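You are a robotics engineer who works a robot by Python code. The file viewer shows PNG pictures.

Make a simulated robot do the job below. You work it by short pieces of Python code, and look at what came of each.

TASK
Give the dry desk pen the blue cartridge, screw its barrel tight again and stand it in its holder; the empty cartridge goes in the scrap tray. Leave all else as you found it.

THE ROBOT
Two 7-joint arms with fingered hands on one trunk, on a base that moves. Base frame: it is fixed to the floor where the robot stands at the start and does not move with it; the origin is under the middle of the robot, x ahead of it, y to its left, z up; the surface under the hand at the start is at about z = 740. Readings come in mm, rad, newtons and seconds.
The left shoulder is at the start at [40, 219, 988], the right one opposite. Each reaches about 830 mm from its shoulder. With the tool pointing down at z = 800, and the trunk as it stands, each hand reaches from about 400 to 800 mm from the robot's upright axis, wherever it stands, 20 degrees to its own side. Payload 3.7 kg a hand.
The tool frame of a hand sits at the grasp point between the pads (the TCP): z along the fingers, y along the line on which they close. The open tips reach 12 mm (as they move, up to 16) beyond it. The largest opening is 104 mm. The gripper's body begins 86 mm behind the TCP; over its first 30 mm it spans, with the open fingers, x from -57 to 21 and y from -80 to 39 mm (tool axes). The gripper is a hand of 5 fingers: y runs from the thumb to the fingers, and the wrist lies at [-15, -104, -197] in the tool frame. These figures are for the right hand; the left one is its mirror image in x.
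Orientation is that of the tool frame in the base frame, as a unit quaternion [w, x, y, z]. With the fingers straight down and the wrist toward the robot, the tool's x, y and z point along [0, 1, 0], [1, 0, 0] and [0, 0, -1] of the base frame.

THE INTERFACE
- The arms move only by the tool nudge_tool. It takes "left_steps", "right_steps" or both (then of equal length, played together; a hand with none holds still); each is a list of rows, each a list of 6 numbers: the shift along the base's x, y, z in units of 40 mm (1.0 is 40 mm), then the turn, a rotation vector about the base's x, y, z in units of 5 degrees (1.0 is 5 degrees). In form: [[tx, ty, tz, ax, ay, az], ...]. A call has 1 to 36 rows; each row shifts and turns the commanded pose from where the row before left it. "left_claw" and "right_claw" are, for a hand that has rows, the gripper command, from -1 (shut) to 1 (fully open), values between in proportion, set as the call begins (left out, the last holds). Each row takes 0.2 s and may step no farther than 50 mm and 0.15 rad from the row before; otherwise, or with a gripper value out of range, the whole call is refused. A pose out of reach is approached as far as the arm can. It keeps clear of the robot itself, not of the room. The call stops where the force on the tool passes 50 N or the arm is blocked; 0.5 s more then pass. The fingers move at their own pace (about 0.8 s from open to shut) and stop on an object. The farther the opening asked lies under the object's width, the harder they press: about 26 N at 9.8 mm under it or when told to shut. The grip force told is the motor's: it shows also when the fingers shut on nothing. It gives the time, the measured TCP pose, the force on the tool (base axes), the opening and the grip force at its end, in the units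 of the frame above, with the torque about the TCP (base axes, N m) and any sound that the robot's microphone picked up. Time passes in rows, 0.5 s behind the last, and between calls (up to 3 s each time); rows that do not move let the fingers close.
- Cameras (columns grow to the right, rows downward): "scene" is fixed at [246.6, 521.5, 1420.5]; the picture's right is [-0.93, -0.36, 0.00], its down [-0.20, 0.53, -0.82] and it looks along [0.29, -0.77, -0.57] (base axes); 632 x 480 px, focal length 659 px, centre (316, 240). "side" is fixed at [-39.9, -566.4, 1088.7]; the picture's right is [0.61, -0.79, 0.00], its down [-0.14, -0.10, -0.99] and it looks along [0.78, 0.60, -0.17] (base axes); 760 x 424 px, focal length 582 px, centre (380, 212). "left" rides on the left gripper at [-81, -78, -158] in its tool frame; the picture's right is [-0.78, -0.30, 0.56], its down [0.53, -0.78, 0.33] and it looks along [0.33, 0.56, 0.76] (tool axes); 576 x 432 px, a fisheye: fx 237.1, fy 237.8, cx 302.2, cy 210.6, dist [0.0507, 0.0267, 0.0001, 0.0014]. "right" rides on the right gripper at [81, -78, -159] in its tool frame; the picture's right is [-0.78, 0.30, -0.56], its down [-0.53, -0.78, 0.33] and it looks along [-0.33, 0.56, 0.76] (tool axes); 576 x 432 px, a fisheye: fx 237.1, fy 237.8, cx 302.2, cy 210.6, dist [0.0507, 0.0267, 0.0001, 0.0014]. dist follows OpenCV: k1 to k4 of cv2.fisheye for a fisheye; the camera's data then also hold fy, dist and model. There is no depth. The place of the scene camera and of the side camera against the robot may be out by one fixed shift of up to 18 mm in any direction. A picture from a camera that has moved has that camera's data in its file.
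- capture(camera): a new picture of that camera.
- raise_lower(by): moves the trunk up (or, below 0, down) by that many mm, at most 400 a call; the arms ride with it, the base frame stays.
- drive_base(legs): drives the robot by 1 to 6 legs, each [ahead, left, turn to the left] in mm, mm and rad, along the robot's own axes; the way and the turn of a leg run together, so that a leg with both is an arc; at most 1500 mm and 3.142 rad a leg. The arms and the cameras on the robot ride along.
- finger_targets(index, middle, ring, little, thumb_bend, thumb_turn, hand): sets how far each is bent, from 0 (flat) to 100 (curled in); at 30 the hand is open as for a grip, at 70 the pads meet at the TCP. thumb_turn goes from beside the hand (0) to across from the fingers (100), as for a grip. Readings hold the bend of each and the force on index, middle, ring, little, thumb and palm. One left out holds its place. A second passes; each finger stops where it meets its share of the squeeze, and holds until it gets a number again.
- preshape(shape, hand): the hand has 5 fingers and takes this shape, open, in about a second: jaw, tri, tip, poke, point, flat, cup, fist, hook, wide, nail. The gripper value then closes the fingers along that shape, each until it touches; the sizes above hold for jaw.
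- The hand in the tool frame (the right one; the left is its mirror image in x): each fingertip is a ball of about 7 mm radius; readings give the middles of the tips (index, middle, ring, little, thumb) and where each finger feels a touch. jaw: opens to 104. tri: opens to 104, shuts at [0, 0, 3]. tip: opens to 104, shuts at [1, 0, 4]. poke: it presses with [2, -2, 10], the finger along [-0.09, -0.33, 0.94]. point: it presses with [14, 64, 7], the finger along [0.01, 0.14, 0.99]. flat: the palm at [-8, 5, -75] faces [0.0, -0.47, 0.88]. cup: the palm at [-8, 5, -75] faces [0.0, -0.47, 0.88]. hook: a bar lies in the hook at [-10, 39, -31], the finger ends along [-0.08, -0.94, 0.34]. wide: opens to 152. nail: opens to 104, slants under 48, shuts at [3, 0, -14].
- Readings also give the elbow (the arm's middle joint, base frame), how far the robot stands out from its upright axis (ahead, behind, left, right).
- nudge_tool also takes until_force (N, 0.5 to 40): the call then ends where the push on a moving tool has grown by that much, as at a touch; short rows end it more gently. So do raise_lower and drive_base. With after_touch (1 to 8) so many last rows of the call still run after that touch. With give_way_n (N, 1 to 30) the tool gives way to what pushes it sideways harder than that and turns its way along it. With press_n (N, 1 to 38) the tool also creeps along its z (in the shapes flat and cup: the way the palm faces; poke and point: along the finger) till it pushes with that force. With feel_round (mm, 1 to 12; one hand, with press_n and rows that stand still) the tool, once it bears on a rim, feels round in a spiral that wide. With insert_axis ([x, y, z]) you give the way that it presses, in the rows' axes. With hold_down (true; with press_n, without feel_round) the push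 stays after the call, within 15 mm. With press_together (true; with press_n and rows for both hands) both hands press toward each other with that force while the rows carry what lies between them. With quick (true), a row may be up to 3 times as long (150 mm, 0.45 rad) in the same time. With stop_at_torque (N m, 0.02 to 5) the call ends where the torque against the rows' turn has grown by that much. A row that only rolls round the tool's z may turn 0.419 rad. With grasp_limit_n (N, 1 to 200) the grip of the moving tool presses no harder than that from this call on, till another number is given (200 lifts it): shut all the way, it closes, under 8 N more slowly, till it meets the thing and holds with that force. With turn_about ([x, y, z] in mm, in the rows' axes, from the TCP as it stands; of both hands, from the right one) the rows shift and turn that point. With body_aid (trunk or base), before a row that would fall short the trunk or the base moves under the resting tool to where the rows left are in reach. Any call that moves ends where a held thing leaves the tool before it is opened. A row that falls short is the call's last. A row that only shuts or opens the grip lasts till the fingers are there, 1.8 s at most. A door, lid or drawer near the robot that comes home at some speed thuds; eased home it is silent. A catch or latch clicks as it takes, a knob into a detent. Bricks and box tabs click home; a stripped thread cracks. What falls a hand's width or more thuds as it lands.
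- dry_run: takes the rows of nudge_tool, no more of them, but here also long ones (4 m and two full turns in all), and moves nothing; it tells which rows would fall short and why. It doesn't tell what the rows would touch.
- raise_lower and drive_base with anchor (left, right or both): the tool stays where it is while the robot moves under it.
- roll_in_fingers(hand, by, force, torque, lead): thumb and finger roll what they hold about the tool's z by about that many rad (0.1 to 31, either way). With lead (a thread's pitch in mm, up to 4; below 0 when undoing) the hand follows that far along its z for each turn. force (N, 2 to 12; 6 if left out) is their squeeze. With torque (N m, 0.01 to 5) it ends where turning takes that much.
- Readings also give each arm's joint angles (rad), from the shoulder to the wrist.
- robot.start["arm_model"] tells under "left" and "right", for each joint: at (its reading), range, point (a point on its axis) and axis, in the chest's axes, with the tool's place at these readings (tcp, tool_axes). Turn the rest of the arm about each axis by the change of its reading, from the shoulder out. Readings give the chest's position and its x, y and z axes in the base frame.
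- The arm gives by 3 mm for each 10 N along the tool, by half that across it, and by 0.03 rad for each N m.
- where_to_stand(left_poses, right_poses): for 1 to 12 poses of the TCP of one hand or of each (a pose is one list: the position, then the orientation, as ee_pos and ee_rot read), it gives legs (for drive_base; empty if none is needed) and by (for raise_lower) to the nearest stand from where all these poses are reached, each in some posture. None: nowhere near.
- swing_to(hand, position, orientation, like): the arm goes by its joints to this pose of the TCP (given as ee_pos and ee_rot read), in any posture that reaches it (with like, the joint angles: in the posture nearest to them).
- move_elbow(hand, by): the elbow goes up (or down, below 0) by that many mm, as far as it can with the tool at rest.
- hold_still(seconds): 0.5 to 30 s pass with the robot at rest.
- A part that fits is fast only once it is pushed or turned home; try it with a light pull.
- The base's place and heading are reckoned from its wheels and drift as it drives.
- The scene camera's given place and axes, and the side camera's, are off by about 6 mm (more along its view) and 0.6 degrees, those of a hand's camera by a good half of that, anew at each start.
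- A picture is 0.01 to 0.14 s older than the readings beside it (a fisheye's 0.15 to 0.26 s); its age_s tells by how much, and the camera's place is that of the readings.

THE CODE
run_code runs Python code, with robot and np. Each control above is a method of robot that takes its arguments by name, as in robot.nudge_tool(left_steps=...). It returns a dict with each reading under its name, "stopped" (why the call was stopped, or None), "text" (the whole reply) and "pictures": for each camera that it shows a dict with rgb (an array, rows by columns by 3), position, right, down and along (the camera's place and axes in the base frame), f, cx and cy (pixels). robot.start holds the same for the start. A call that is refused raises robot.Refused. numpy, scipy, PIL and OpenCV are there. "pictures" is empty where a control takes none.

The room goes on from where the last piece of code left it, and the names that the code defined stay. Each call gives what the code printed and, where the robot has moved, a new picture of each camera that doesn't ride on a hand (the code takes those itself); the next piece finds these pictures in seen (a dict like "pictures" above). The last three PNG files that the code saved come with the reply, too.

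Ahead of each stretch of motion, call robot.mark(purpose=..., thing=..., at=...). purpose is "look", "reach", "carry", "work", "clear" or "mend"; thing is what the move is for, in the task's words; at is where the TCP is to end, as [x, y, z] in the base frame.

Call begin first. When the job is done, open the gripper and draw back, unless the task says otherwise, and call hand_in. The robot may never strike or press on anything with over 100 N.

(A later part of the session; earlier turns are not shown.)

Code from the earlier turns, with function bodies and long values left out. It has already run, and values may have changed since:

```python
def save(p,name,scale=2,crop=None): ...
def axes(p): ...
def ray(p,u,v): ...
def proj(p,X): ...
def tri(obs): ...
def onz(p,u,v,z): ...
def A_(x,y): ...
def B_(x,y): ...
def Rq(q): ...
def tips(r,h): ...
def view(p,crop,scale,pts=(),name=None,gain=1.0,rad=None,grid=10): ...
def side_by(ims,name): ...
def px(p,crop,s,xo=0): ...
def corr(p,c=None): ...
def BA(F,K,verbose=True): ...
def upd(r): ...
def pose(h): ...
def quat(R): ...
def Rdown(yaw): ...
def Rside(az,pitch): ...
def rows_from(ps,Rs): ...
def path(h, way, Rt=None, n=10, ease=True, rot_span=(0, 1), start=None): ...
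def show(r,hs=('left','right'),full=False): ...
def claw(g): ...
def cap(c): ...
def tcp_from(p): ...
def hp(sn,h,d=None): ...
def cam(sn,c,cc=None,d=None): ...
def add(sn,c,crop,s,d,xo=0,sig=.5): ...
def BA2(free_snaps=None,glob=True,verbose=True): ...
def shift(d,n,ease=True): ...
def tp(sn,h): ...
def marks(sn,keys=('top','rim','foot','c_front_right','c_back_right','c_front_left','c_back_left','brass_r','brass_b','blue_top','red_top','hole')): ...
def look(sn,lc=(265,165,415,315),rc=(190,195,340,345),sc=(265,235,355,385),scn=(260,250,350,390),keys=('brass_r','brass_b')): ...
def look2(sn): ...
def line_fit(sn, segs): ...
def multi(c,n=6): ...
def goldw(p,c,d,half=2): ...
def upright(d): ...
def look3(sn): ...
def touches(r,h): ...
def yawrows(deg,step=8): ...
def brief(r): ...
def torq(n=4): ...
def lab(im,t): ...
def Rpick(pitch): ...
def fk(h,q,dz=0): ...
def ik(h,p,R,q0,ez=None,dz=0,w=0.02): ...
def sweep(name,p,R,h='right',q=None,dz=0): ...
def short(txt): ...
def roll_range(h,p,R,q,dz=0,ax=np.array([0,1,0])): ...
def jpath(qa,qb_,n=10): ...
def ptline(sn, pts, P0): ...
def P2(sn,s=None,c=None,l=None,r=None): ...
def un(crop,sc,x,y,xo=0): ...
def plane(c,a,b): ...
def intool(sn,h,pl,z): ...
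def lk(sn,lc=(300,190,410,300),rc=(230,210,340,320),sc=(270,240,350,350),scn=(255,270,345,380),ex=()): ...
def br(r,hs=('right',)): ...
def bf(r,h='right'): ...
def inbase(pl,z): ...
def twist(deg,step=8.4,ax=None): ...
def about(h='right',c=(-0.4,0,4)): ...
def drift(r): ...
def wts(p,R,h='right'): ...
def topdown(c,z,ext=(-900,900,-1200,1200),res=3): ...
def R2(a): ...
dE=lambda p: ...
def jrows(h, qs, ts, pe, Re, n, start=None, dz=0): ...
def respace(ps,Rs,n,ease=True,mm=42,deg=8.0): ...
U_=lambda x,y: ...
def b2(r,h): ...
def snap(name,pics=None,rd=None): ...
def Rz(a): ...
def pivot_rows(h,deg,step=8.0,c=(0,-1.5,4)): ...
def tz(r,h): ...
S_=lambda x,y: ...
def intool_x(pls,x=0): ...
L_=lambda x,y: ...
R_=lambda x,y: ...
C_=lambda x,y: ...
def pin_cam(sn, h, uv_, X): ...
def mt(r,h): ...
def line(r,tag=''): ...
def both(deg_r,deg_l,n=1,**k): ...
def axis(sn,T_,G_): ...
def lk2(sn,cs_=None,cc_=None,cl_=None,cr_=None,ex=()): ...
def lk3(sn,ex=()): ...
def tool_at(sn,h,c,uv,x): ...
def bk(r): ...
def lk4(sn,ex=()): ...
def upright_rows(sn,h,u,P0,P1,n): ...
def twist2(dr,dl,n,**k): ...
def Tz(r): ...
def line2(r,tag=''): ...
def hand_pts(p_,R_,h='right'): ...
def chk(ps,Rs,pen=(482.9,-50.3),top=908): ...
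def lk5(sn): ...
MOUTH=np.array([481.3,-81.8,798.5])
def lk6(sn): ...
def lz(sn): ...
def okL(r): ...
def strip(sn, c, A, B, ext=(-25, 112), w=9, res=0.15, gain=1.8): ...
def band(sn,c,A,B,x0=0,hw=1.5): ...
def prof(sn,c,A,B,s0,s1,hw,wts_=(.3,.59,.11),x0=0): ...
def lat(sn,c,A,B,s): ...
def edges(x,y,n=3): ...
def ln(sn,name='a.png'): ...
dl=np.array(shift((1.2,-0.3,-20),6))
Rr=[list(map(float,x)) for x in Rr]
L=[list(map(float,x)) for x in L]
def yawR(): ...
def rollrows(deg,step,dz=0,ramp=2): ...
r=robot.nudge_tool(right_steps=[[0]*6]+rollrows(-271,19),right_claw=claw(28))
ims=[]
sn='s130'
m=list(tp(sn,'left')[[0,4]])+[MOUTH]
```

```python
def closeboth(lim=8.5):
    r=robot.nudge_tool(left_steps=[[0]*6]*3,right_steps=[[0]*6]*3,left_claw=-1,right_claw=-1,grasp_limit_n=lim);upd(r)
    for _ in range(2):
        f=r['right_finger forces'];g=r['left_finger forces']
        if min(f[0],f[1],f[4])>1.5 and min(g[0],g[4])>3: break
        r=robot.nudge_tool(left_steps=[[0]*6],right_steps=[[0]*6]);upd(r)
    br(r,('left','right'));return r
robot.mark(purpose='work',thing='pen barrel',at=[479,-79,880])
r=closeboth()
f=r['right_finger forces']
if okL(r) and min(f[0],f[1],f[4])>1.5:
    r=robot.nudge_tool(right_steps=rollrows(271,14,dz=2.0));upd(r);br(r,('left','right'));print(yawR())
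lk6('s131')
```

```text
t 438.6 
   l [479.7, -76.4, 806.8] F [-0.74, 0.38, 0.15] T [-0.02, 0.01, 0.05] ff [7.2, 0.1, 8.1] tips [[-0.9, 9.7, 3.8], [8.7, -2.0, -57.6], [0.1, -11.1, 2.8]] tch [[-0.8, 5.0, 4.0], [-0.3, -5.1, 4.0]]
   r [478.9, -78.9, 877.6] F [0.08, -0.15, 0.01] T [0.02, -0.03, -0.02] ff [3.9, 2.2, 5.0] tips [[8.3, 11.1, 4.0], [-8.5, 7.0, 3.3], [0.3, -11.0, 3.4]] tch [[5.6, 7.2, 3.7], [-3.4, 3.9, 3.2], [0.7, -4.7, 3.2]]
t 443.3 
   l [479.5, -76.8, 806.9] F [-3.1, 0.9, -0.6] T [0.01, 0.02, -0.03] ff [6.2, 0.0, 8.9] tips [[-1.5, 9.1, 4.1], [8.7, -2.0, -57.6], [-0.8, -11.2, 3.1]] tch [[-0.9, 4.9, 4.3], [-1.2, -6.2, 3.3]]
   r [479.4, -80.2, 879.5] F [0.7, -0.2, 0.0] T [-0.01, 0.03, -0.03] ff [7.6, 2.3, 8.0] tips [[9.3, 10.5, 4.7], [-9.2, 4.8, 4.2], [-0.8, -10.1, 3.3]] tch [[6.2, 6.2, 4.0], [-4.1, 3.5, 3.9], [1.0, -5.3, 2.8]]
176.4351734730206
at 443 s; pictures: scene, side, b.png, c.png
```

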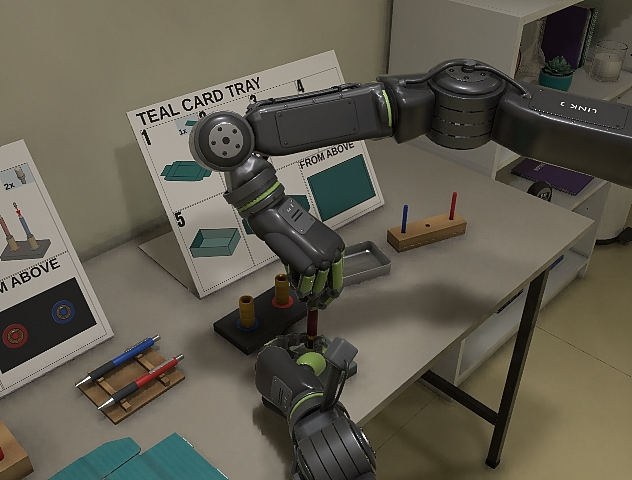

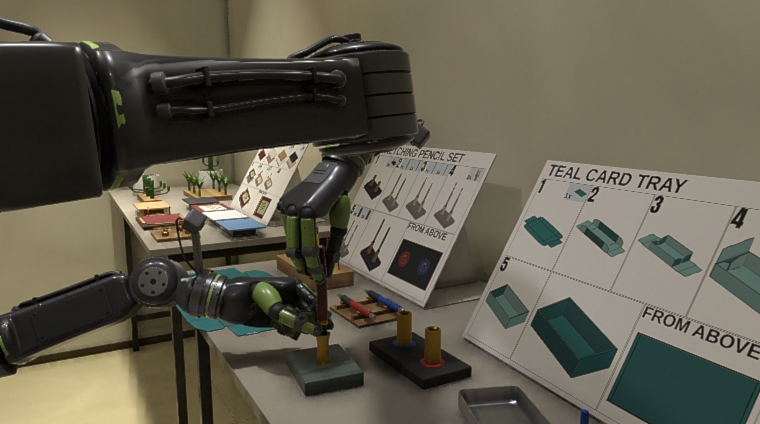

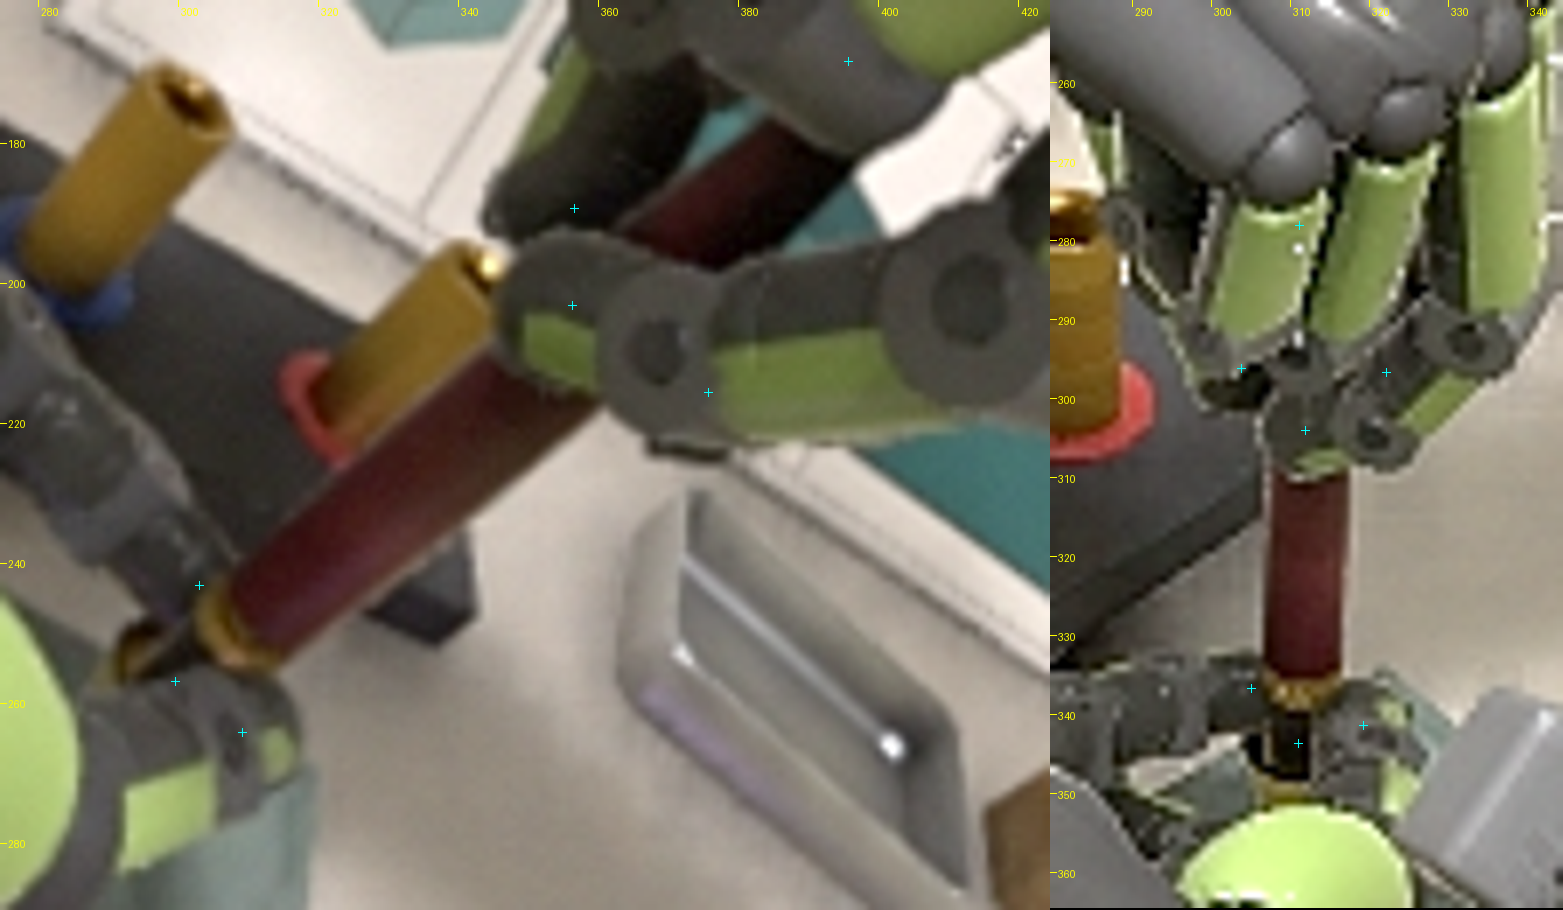

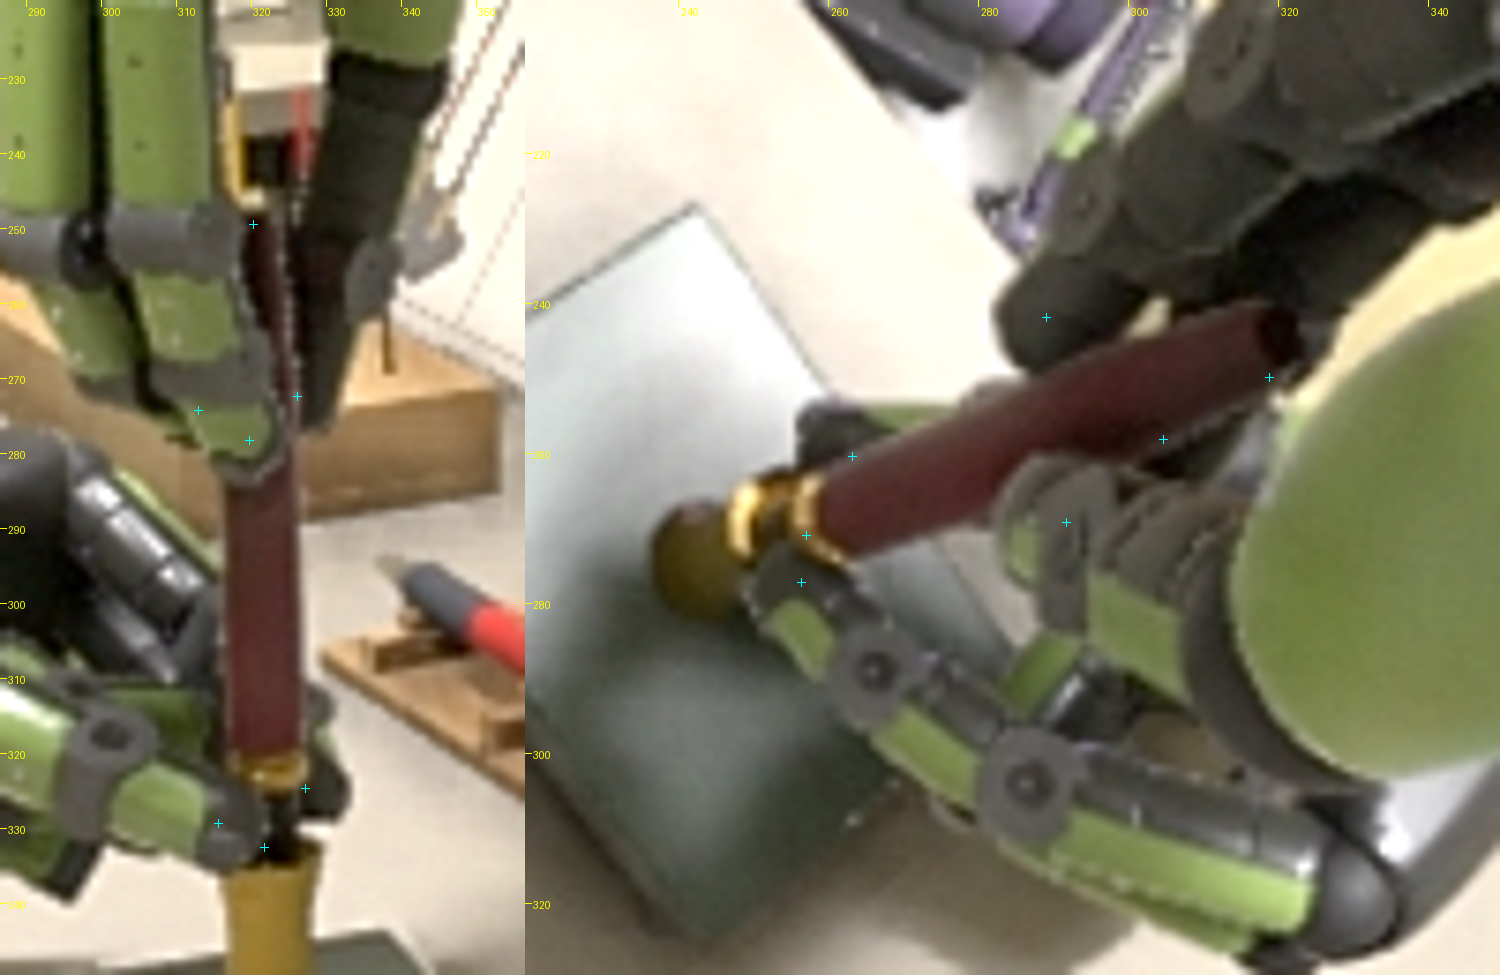

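```python
def rollrows(deg,step,d=(0,0,0),ramp=2):
    n=int(np.ceil(abs(deg)/step))+ramp-1;w=np.minimum(1,np.minimum(np.arange(n)+1,n-np.arange(n))/ramp);w=w/w.sum()
    return [[float(d[0]*x/40),float(d[1]*x/40),float(d[2]*x/40),0,0,float(deg*x/5)] for x in w]
def unwind(deg,d=(0,0,0)):
    Rr=[[0]*6]+rollrows(deg,19,d)
    r=robot.nudge_tool(right_steps=Rr,left_steps=[[0]*6]*len(Rr),right_claw=claw(27),left_claw=claw(16));upd(r);br(r,('left','right'));return r
robot.mark(purpose='work',thing='pen barrel',at=[479,-79,882])
r=unwind(-271,(0,0,-1.0));snap('s132')
r=closeboth();f=r['right_finger forces']
if okL(r) and min(f[0],f[1],f[4])>1.5:
    r=robot.nudge_tool(right_steps=rollrows(271,14,(1.0,0.7,3.5)));upd(r);br(r,('left','right'));print(yawR())
lk6('s133')
ims=[]
for s_ in('s130','s131','s132','s133'):
    A=np.array([481.3,-81.8,810.5]);B=A+[0,0,100]
    for c in('side','scene','left'): ims.append(strip(s_,c,A,B,ext=(-16,16),w=8.5,res=0.11,gain=2.0))
side_by(ims,'a.png')
```

```text
t 448.1 
   l [479.8, -76.6, 806.8] F [-0.1, 0.1, -0.1] T [0.04, 0.01, -0.01] ff [0.1, 0.0, 0.0] tips [[-1.7, 14.3, 3.2], [9.5, -2.8, -47.2], [0.5, -17.2, 3.7]] tch []
   r [479.2, -80.6, 877.4] F [-0.7, 0.3, 0.3] T [0.01, 0.02, 0.01] ff [0.0, 0.1, 0.1] tips [[8.4, 20.8, 4.2], [-8.8, 20.4, 3.0], [-0.8, -21.9, 3.0]] tch []
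t 450.4 
   l [479.6, -76.8, 806.9] F [-0.77, -0.1, 0.04] T [-0.04, 0.02, 0.0] ff [6.1, 0.0, 7.5] tips [[-0.4, 9.8, 3.4], [7.6, -2.4, -57.3], [-0.2, -10.5, 1.6]] tch [[-1.3, 3.9, 3.3], [-1.3, -6.0, 2.3]]
   r [479.8, -80.1, 878.4] F [0.27, 0.19, -0.05] T [0.01, 0.0, 0.0] ff [3.1, 2.8, 5.8] tips [[9.1, 8.9, 4.3], [-8.9, 9.4, 2.9], [-0.1, -10.4, 2.9]] tch [[4.6, 5.1, 4.2], [-5.3, 5.6, 3.6], [-1.1, -4.8, 3.0]]
t 455.1 
   l [480.9, -76.2, 807.3] F [-0.3, 1.2, 2.2] T [-0.02, 0.04, 0.04] ff [7.2, 0.0, 7.4] tips [[-1.1, 8.5, 2.3], [7.6, -2.4, -57.3], [-1.4, -10.8, 2.9]] tch [[-0.9, 5.5, 4.2], [-0.9, -5.7, 3.5]]
   r [483.0, -79.9, 882.4] F [0.5, -0.3, -1.6] T [-0.02, 0.03, 0.02] ff [4.3, 4.5, 6.4] tips [[9.1, 8.9, 4.3], [-8.9, 9.4, 2.9], [-0.1, -10.4, 2.9]] tch [[4.1, 5.8, 4.0], [-5.7, 6.4, 2.8], [-1.4, -4.6, 3.1]]
176.5972296109638
at 455 s; pictures: scene, side, b.png, c.png, a.png
```

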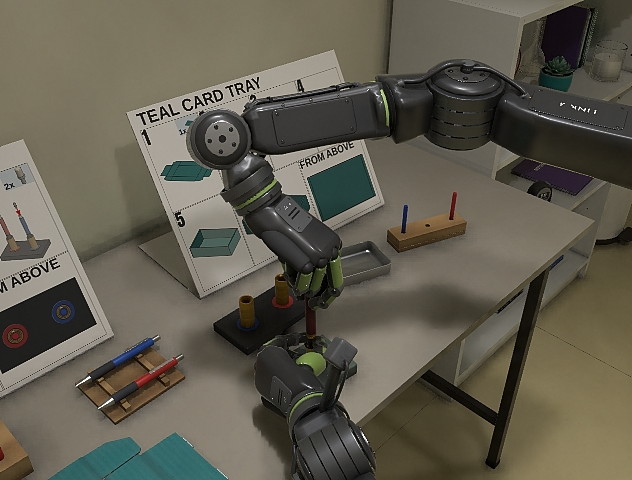

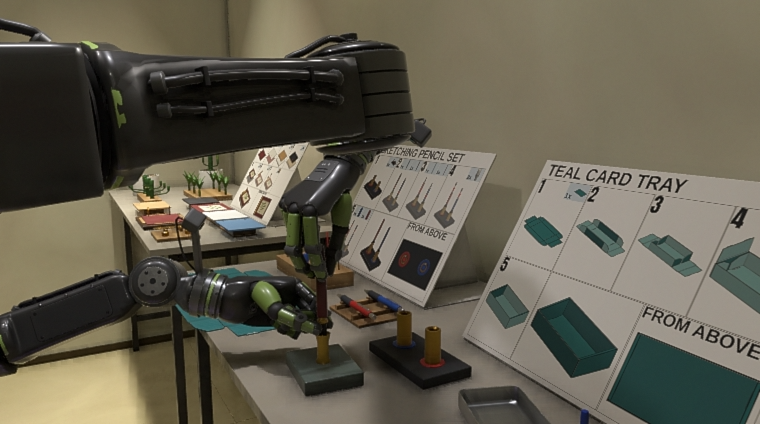

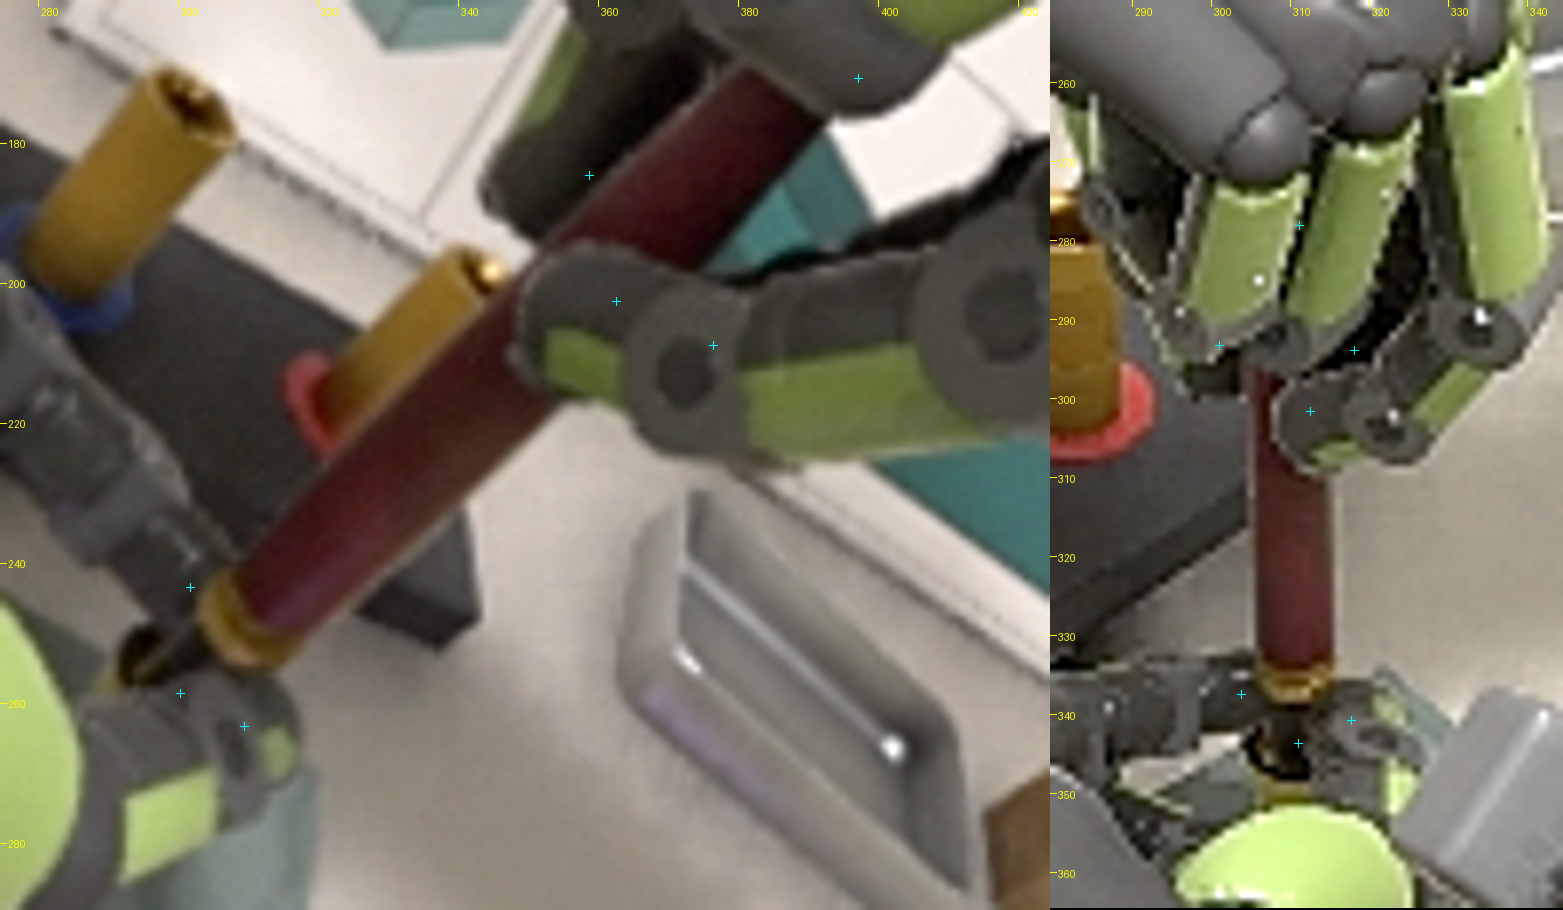

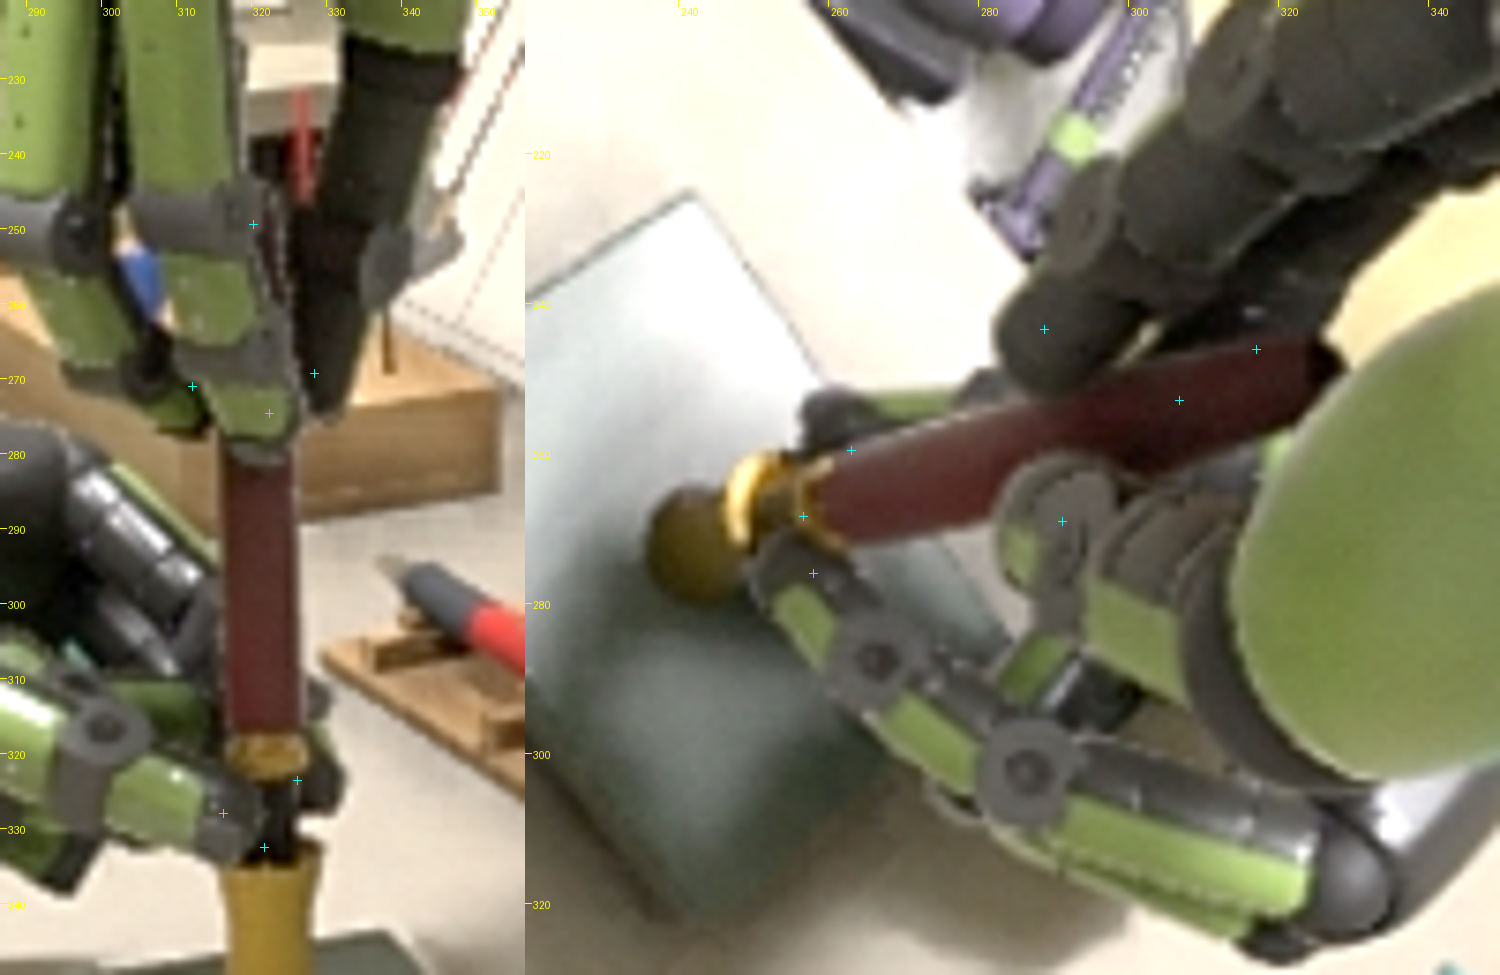

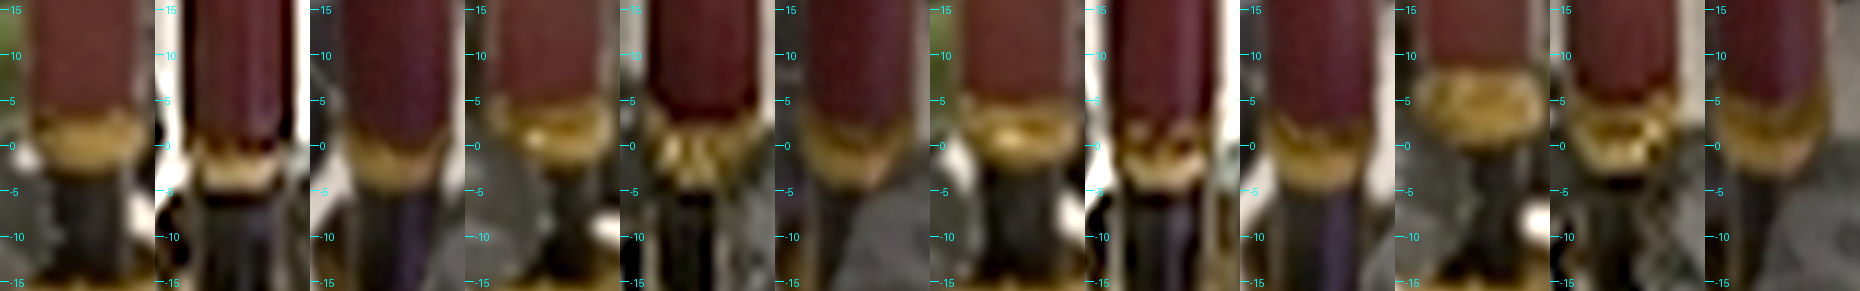

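```python
def bands(l,name='a.png'):
    ims=[]
    for s_ in l:
        A=np.array([481.3,-81.8,810.5]);B=A+[0,0,100]
        for c in('side','scene','left'): ims.append(strip(s_,c,A,B,ext=(-16,22),w=8.5,res=0.085,gain=2.0))
    side_by(ims,name)
robot.mark(purpose='work',thing='pen barrel',at=[480,-80,884])
r=unwind(-271,(-1.3,-0.7,-2.1));snap('s134')
r=closeboth();f=r['right_finger forces']
if okL(r) and min(f[0],f[1],f[4])>1.5:
    r=robot.nudge_tool(right_steps=rollrows(271,14,(0.3,0.3,3.8)));upd(r);br(r,('left','right'));print(yawR())
lk6('s135');bands(('s133','s134','s135'))
```

```text
t 460.0 
   l [480.7, -76.8, 807.4] F [-0.2, 0.0, -0.5] T [0.01, 0.04, 0.0] ff [0.1, 0.0, 0.0] tips [[-0.7, 15.2, 4.1], [9.2, -4.1, -46.9], [0.6, -16.7, 2.9]] tch []
   r [479.2, -78.7, 881.9] F [1.0, 0.5, 0.4] T [-0.01, 0.01, -0.02] ff [0.0, 0.0, 0.0] tips [[8.8, 20.3, 4.1], [-9.3, 20.7, 3.7], [-1.6, -22.6, 2.5]] tch []
t 462.5 
   l [480.6, -76.6, 807.3] F [-0.78, 0.45, 0.2] T [0.04, 0.01, -0.01] ff [7.0, 0.0, 7.8] tips [[0.2, 9.3, 4.2], [8.6, -3.4, -59.2], [-0.1, -10.2, 2.7]] tch [[-1.8, 6.8, 4.0], [0.2, -4.6, 3.4]]
   r [479.3, -79.0, 881.9] F [0.11, -0.14, 0.22] T [-0.01, 0.0, -0.01] ff [6.7, 0.2, 6.5] tips [[9.3, 11.2, 4.5], [-8.5, 2.9, 0.9], [-1.1, -10.2, 1.8]] tch [[7.4, 7.4, 4.7], [0.3, -5.9, 1.4]]
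at 463 s; pictures: scene, side, b.png, c.png, a.png
```

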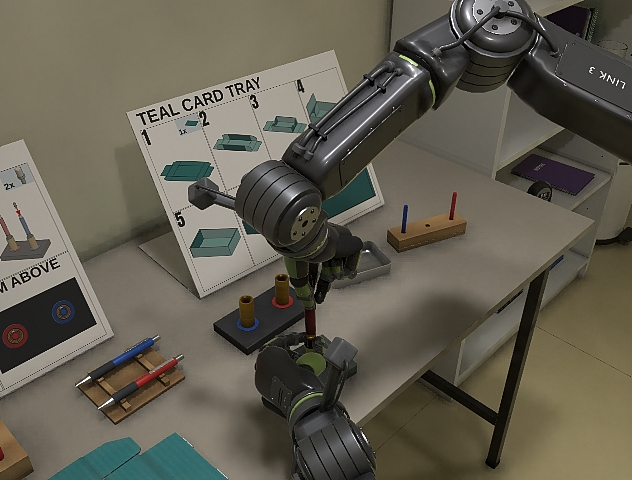

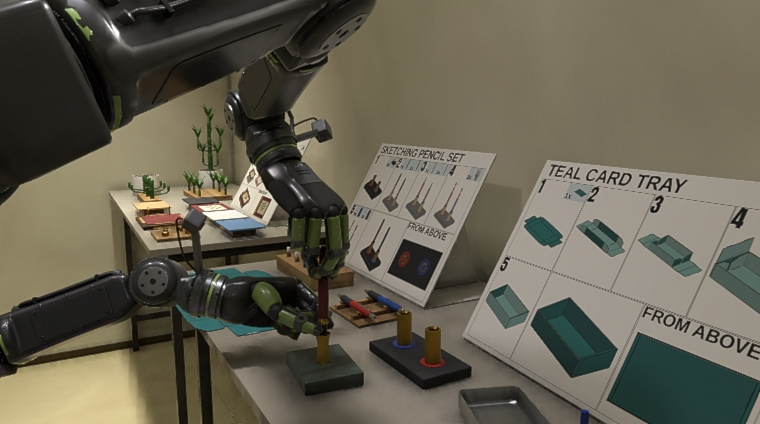

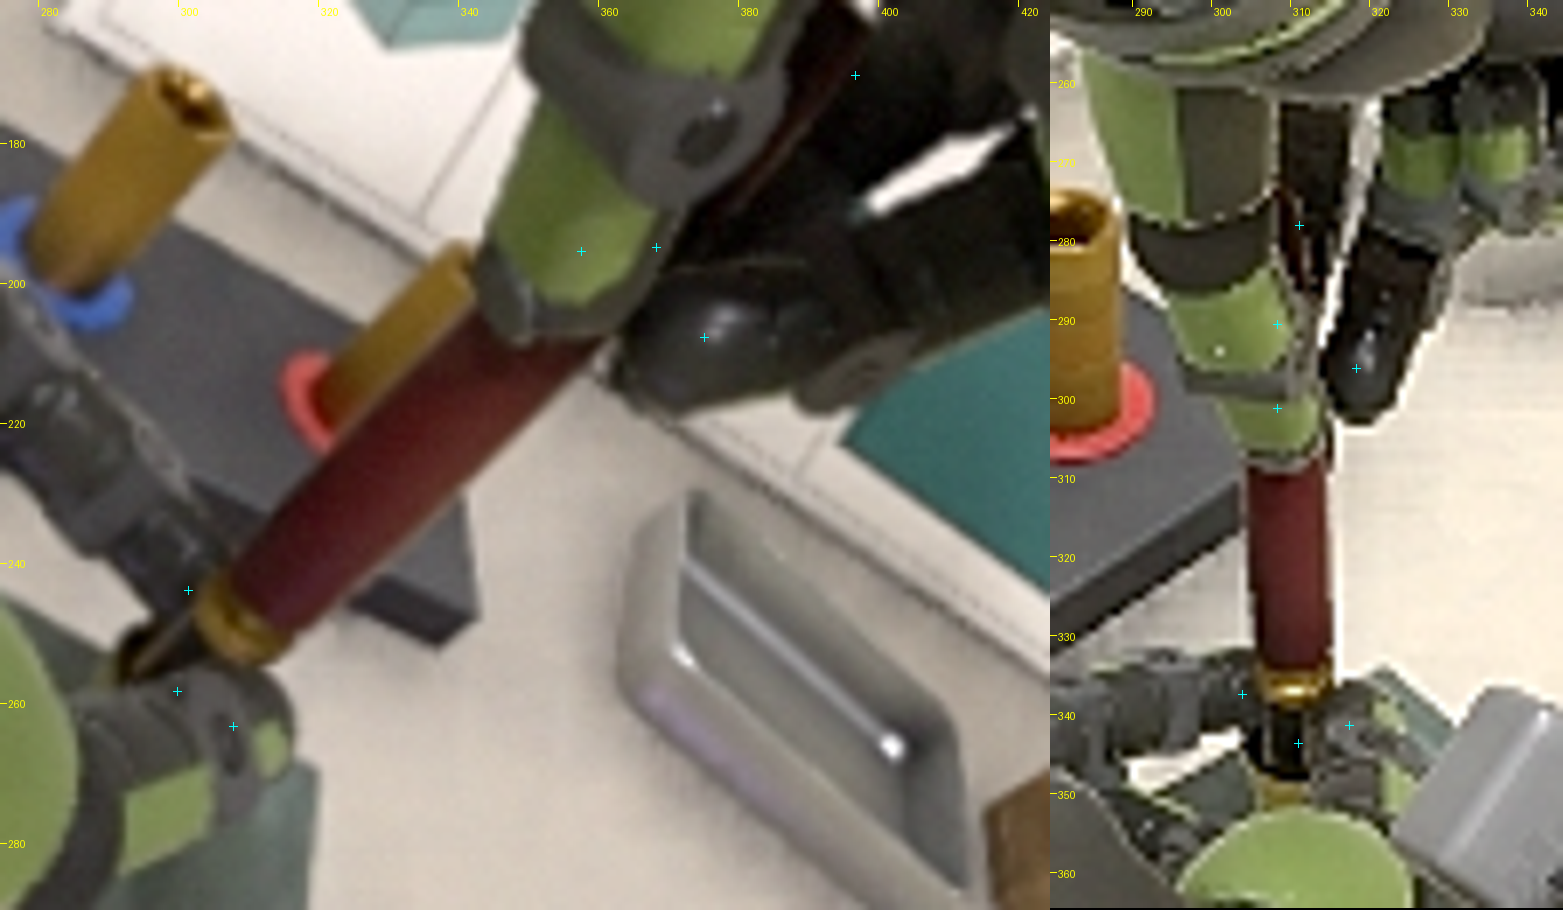

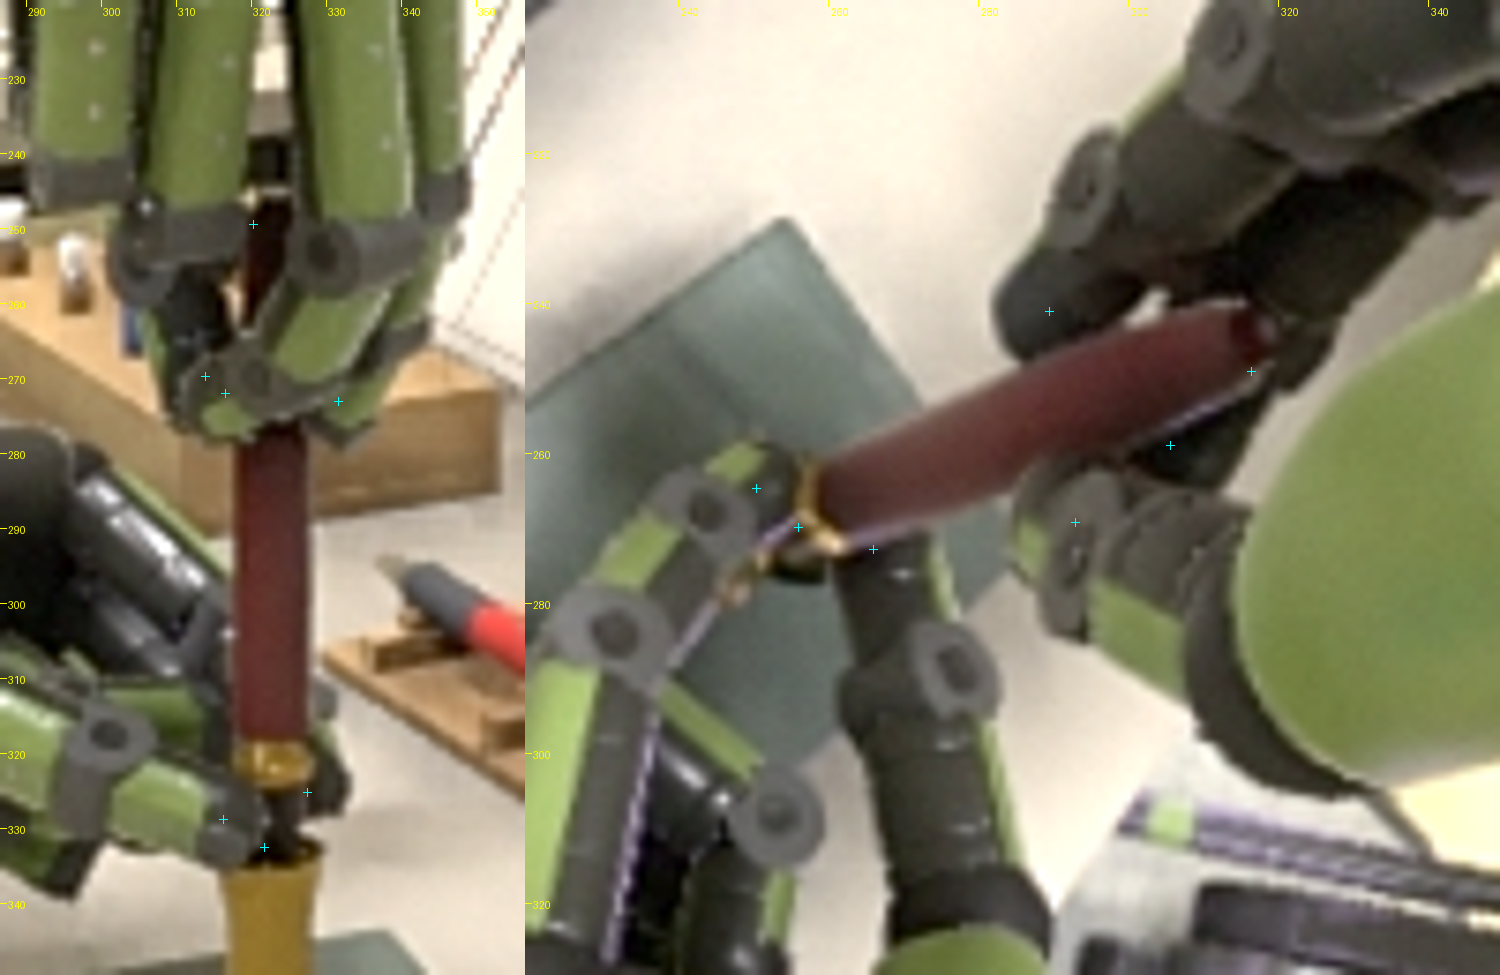

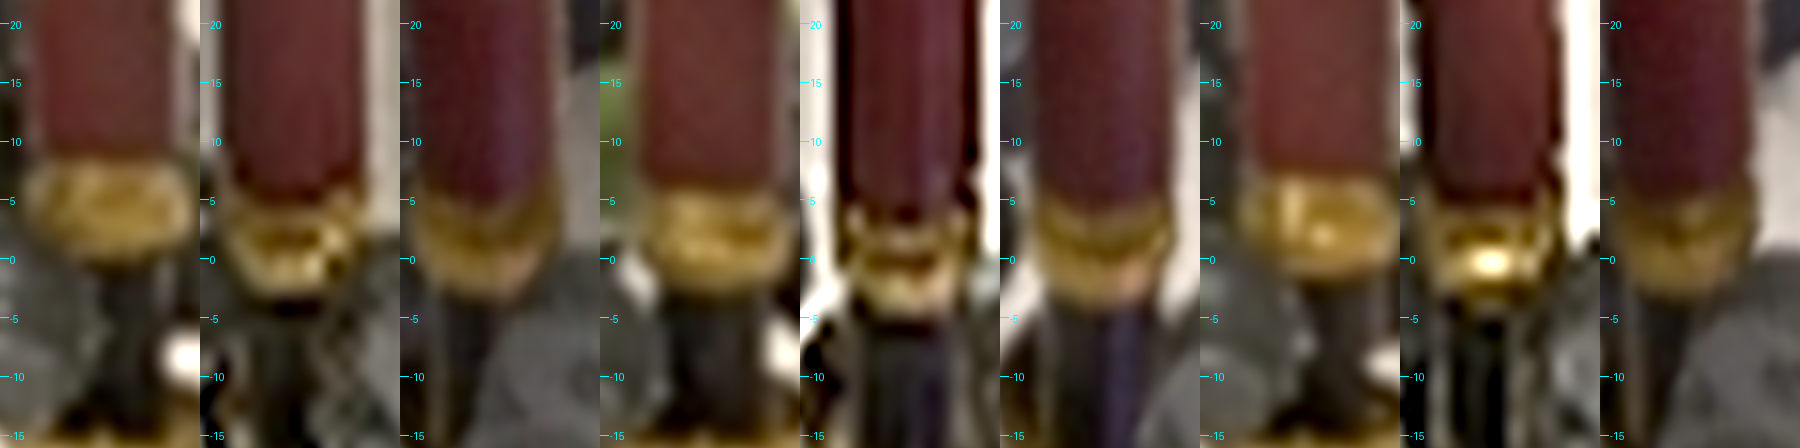

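```python
robot.mark(purpose='mend',thing='pen barrel',at=[481.5,-79,882])
r=robot.nudge_tool(right_steps=[[0]*6]+shift((2.4,-0.2,0),1),right_claw=claw(22));upd(r);br(r,('left','right'))
snap('s136');sn='s136';m=list(tp(sn,'right')[[0,1,4]])
side_by([view(cam(sn,'side'),(295,235,350,300),14,m,gain=1.8,grid=10),view(cam(sn,'right'),(270,215,340,295),11.4,m,gain=1.8,grid=10)],'a.png')
print([tool_at(sn,'right','right',(300,255),x) for x in(0,)])
```

```text
t 464.0 
   l [480.5, -76.8, 807.3] F [-1.1, -0.3, 0.2] T [0.01, 0.03, -0.04] ff [6.7, 0.0, 7.8] tips [[0.2, 9.3, 4.2], [8.6, -3.4, -59.2], [-0.1, -10.2, 2.7]] tch [[-1.4, 5.3, 4.0], [0.3, -4.4, 3.9]]
   r [481.9, -79.8, 880.7] F [0.4, 0.5, 0.9] T [0.01, -0.03, 0.04] ff [0.0, 0.0, 0.0] tips [[9.0, 18.2, 3.6], [-8.5, 18.2, 4.5], [-0.1, -19.3, 3.1]] tch []
[array([ 0. ,  1. , -3.8])]
at 464 s; pictures: scene, side, a.png
```

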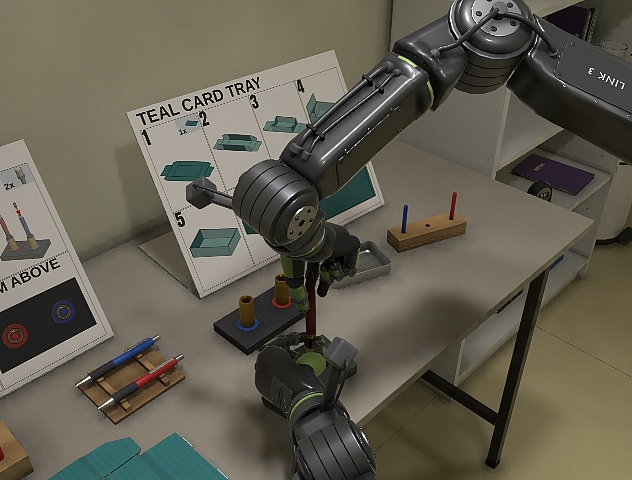

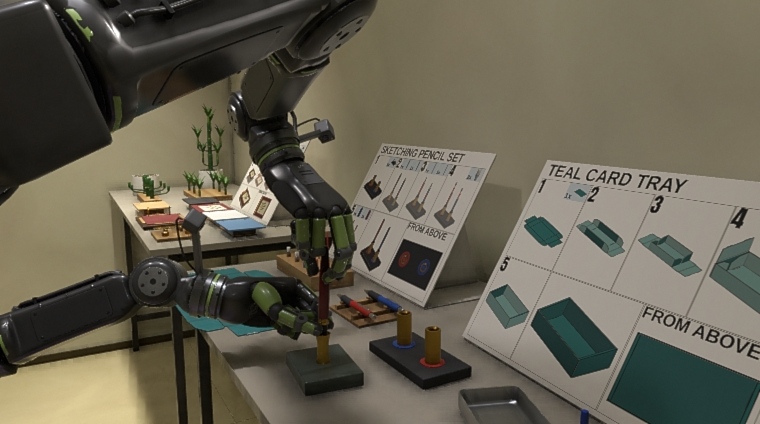

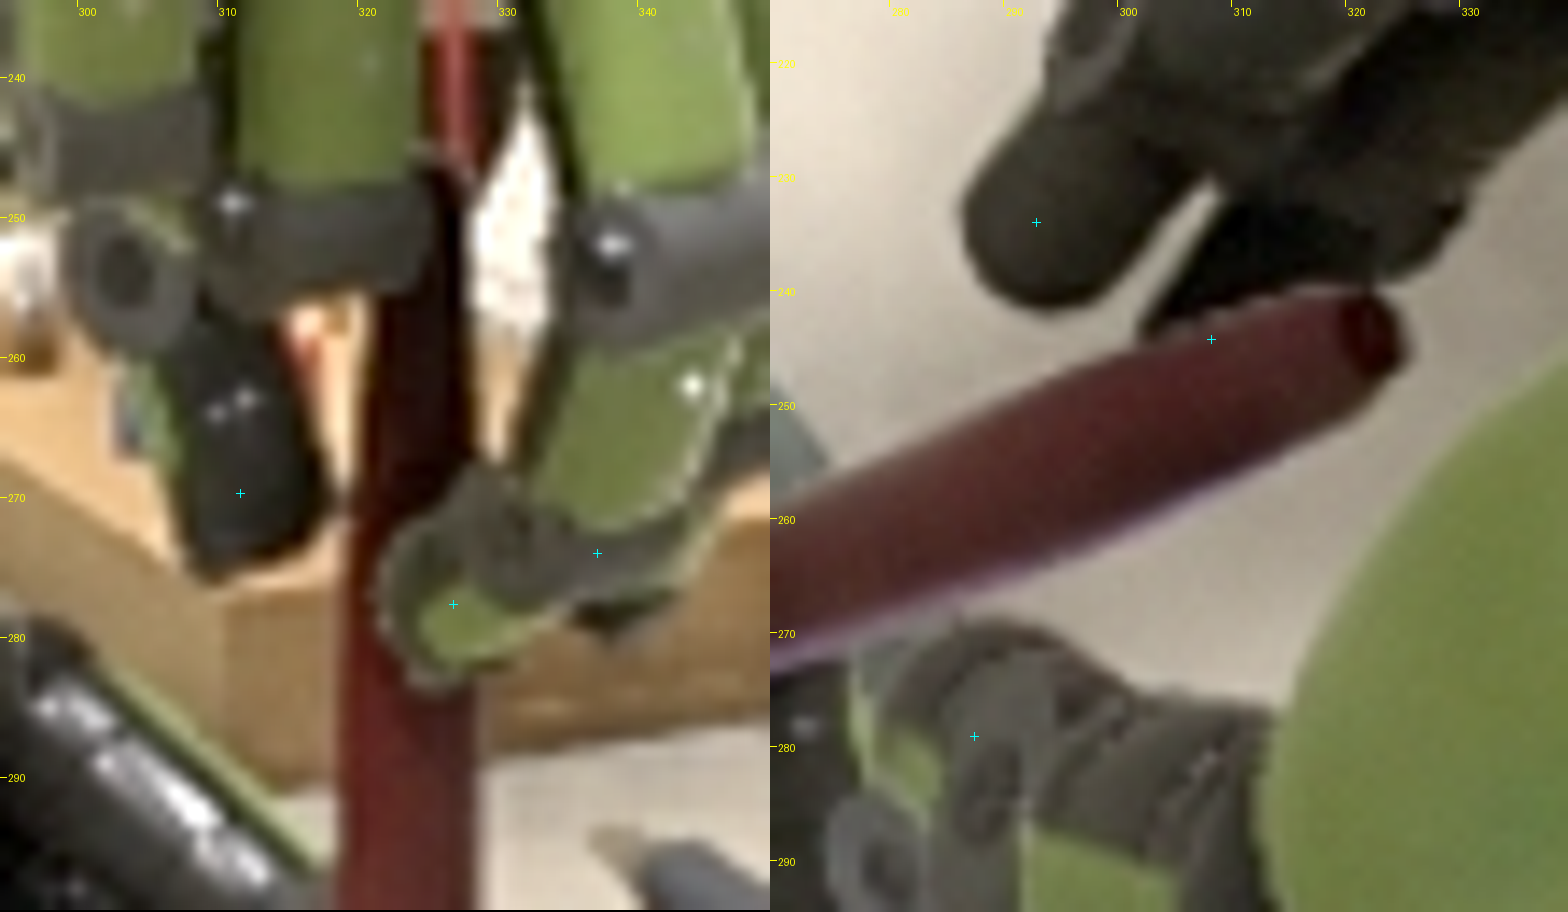

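```python
robot.mark(purpose='work',thing='pen barrel',at=[480,-79,884.5])
r=robot.nudge_tool(right_steps=[[0]*6]*3,right_claw=-1,grasp_limit_n=8.5);upd(r);br(r,('left','right'))
f=r['right_finger forces']
if okL(r) and min(f[0],f[1],f[4])>1.2:
    r=robot.nudge_tool(right_steps=rollrows(271,14,(-1.7,0.7,3.8)));upd(r);br(r,('left','right'));print(yawR())
lk6('s137');bands(('s134','s135','s137'))
```

```text
t 465.7 
   l [480.6, -76.5, 807.2] F [-1.3, 0.42, -0.19] T [0.02, -0.02, 0.01] ff [6.6, 0.1, 7.8] tips [[0.2, 9.3, 4.2], [8.6, -3.4, -59.2], [-0.7, -10.3, 3.6]] tch [[-2.2, 6.0, 3.7], [-1.4, -4.8, 5.0]]
   r [481.7, -79.6, 880.5] F [0.19, -0.26, 0.16] T [0.02, 0.0, 0.02] ff [3.1, 2.7, 5.3] tips [[9.0, 8.7, 3.1], [-7.8, 9.0, 2.5], [-0.2, -11.7, 2.3]] tch [[5.8, 5.0, 3.7], [-5.1, 4.6, 4.6], [-0.5, -6.5, 1.3]]
t 470.3 
   l [480.5, -76.6, 807.2] F [-0.2, 0.9, 0.5] T [-0.03, 0.0, 0.01] ff [7.2, 0.0, 7.9] tips [[-0.5, 9.4, 3.4], [8.6, -3.4, -59.2], [-0.7, -10.3, 3.6]] tch [[-1.1, 6.3, 4.1], [-0.9, -4.2, 4.2]]
   r [478.9, -80.8, 883.8] F [0.6, -0.8, 0.4] T [0.0, 0.03, -0.04] ff [4.5, 3.6, 6.8] tips [[8.0, 7.9, 4.2], [-9.1, 7.6, 3.3], [-1.0, -12.2, 3.6]] tch [[4.9, 3.9, 4.5], [-6.5, 4.1, 2.6], [-1.4, -5.9, 3.6]]
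176.2734119897566
at 470 s; pictures: scene, side, b.png, c.png, a.png
```

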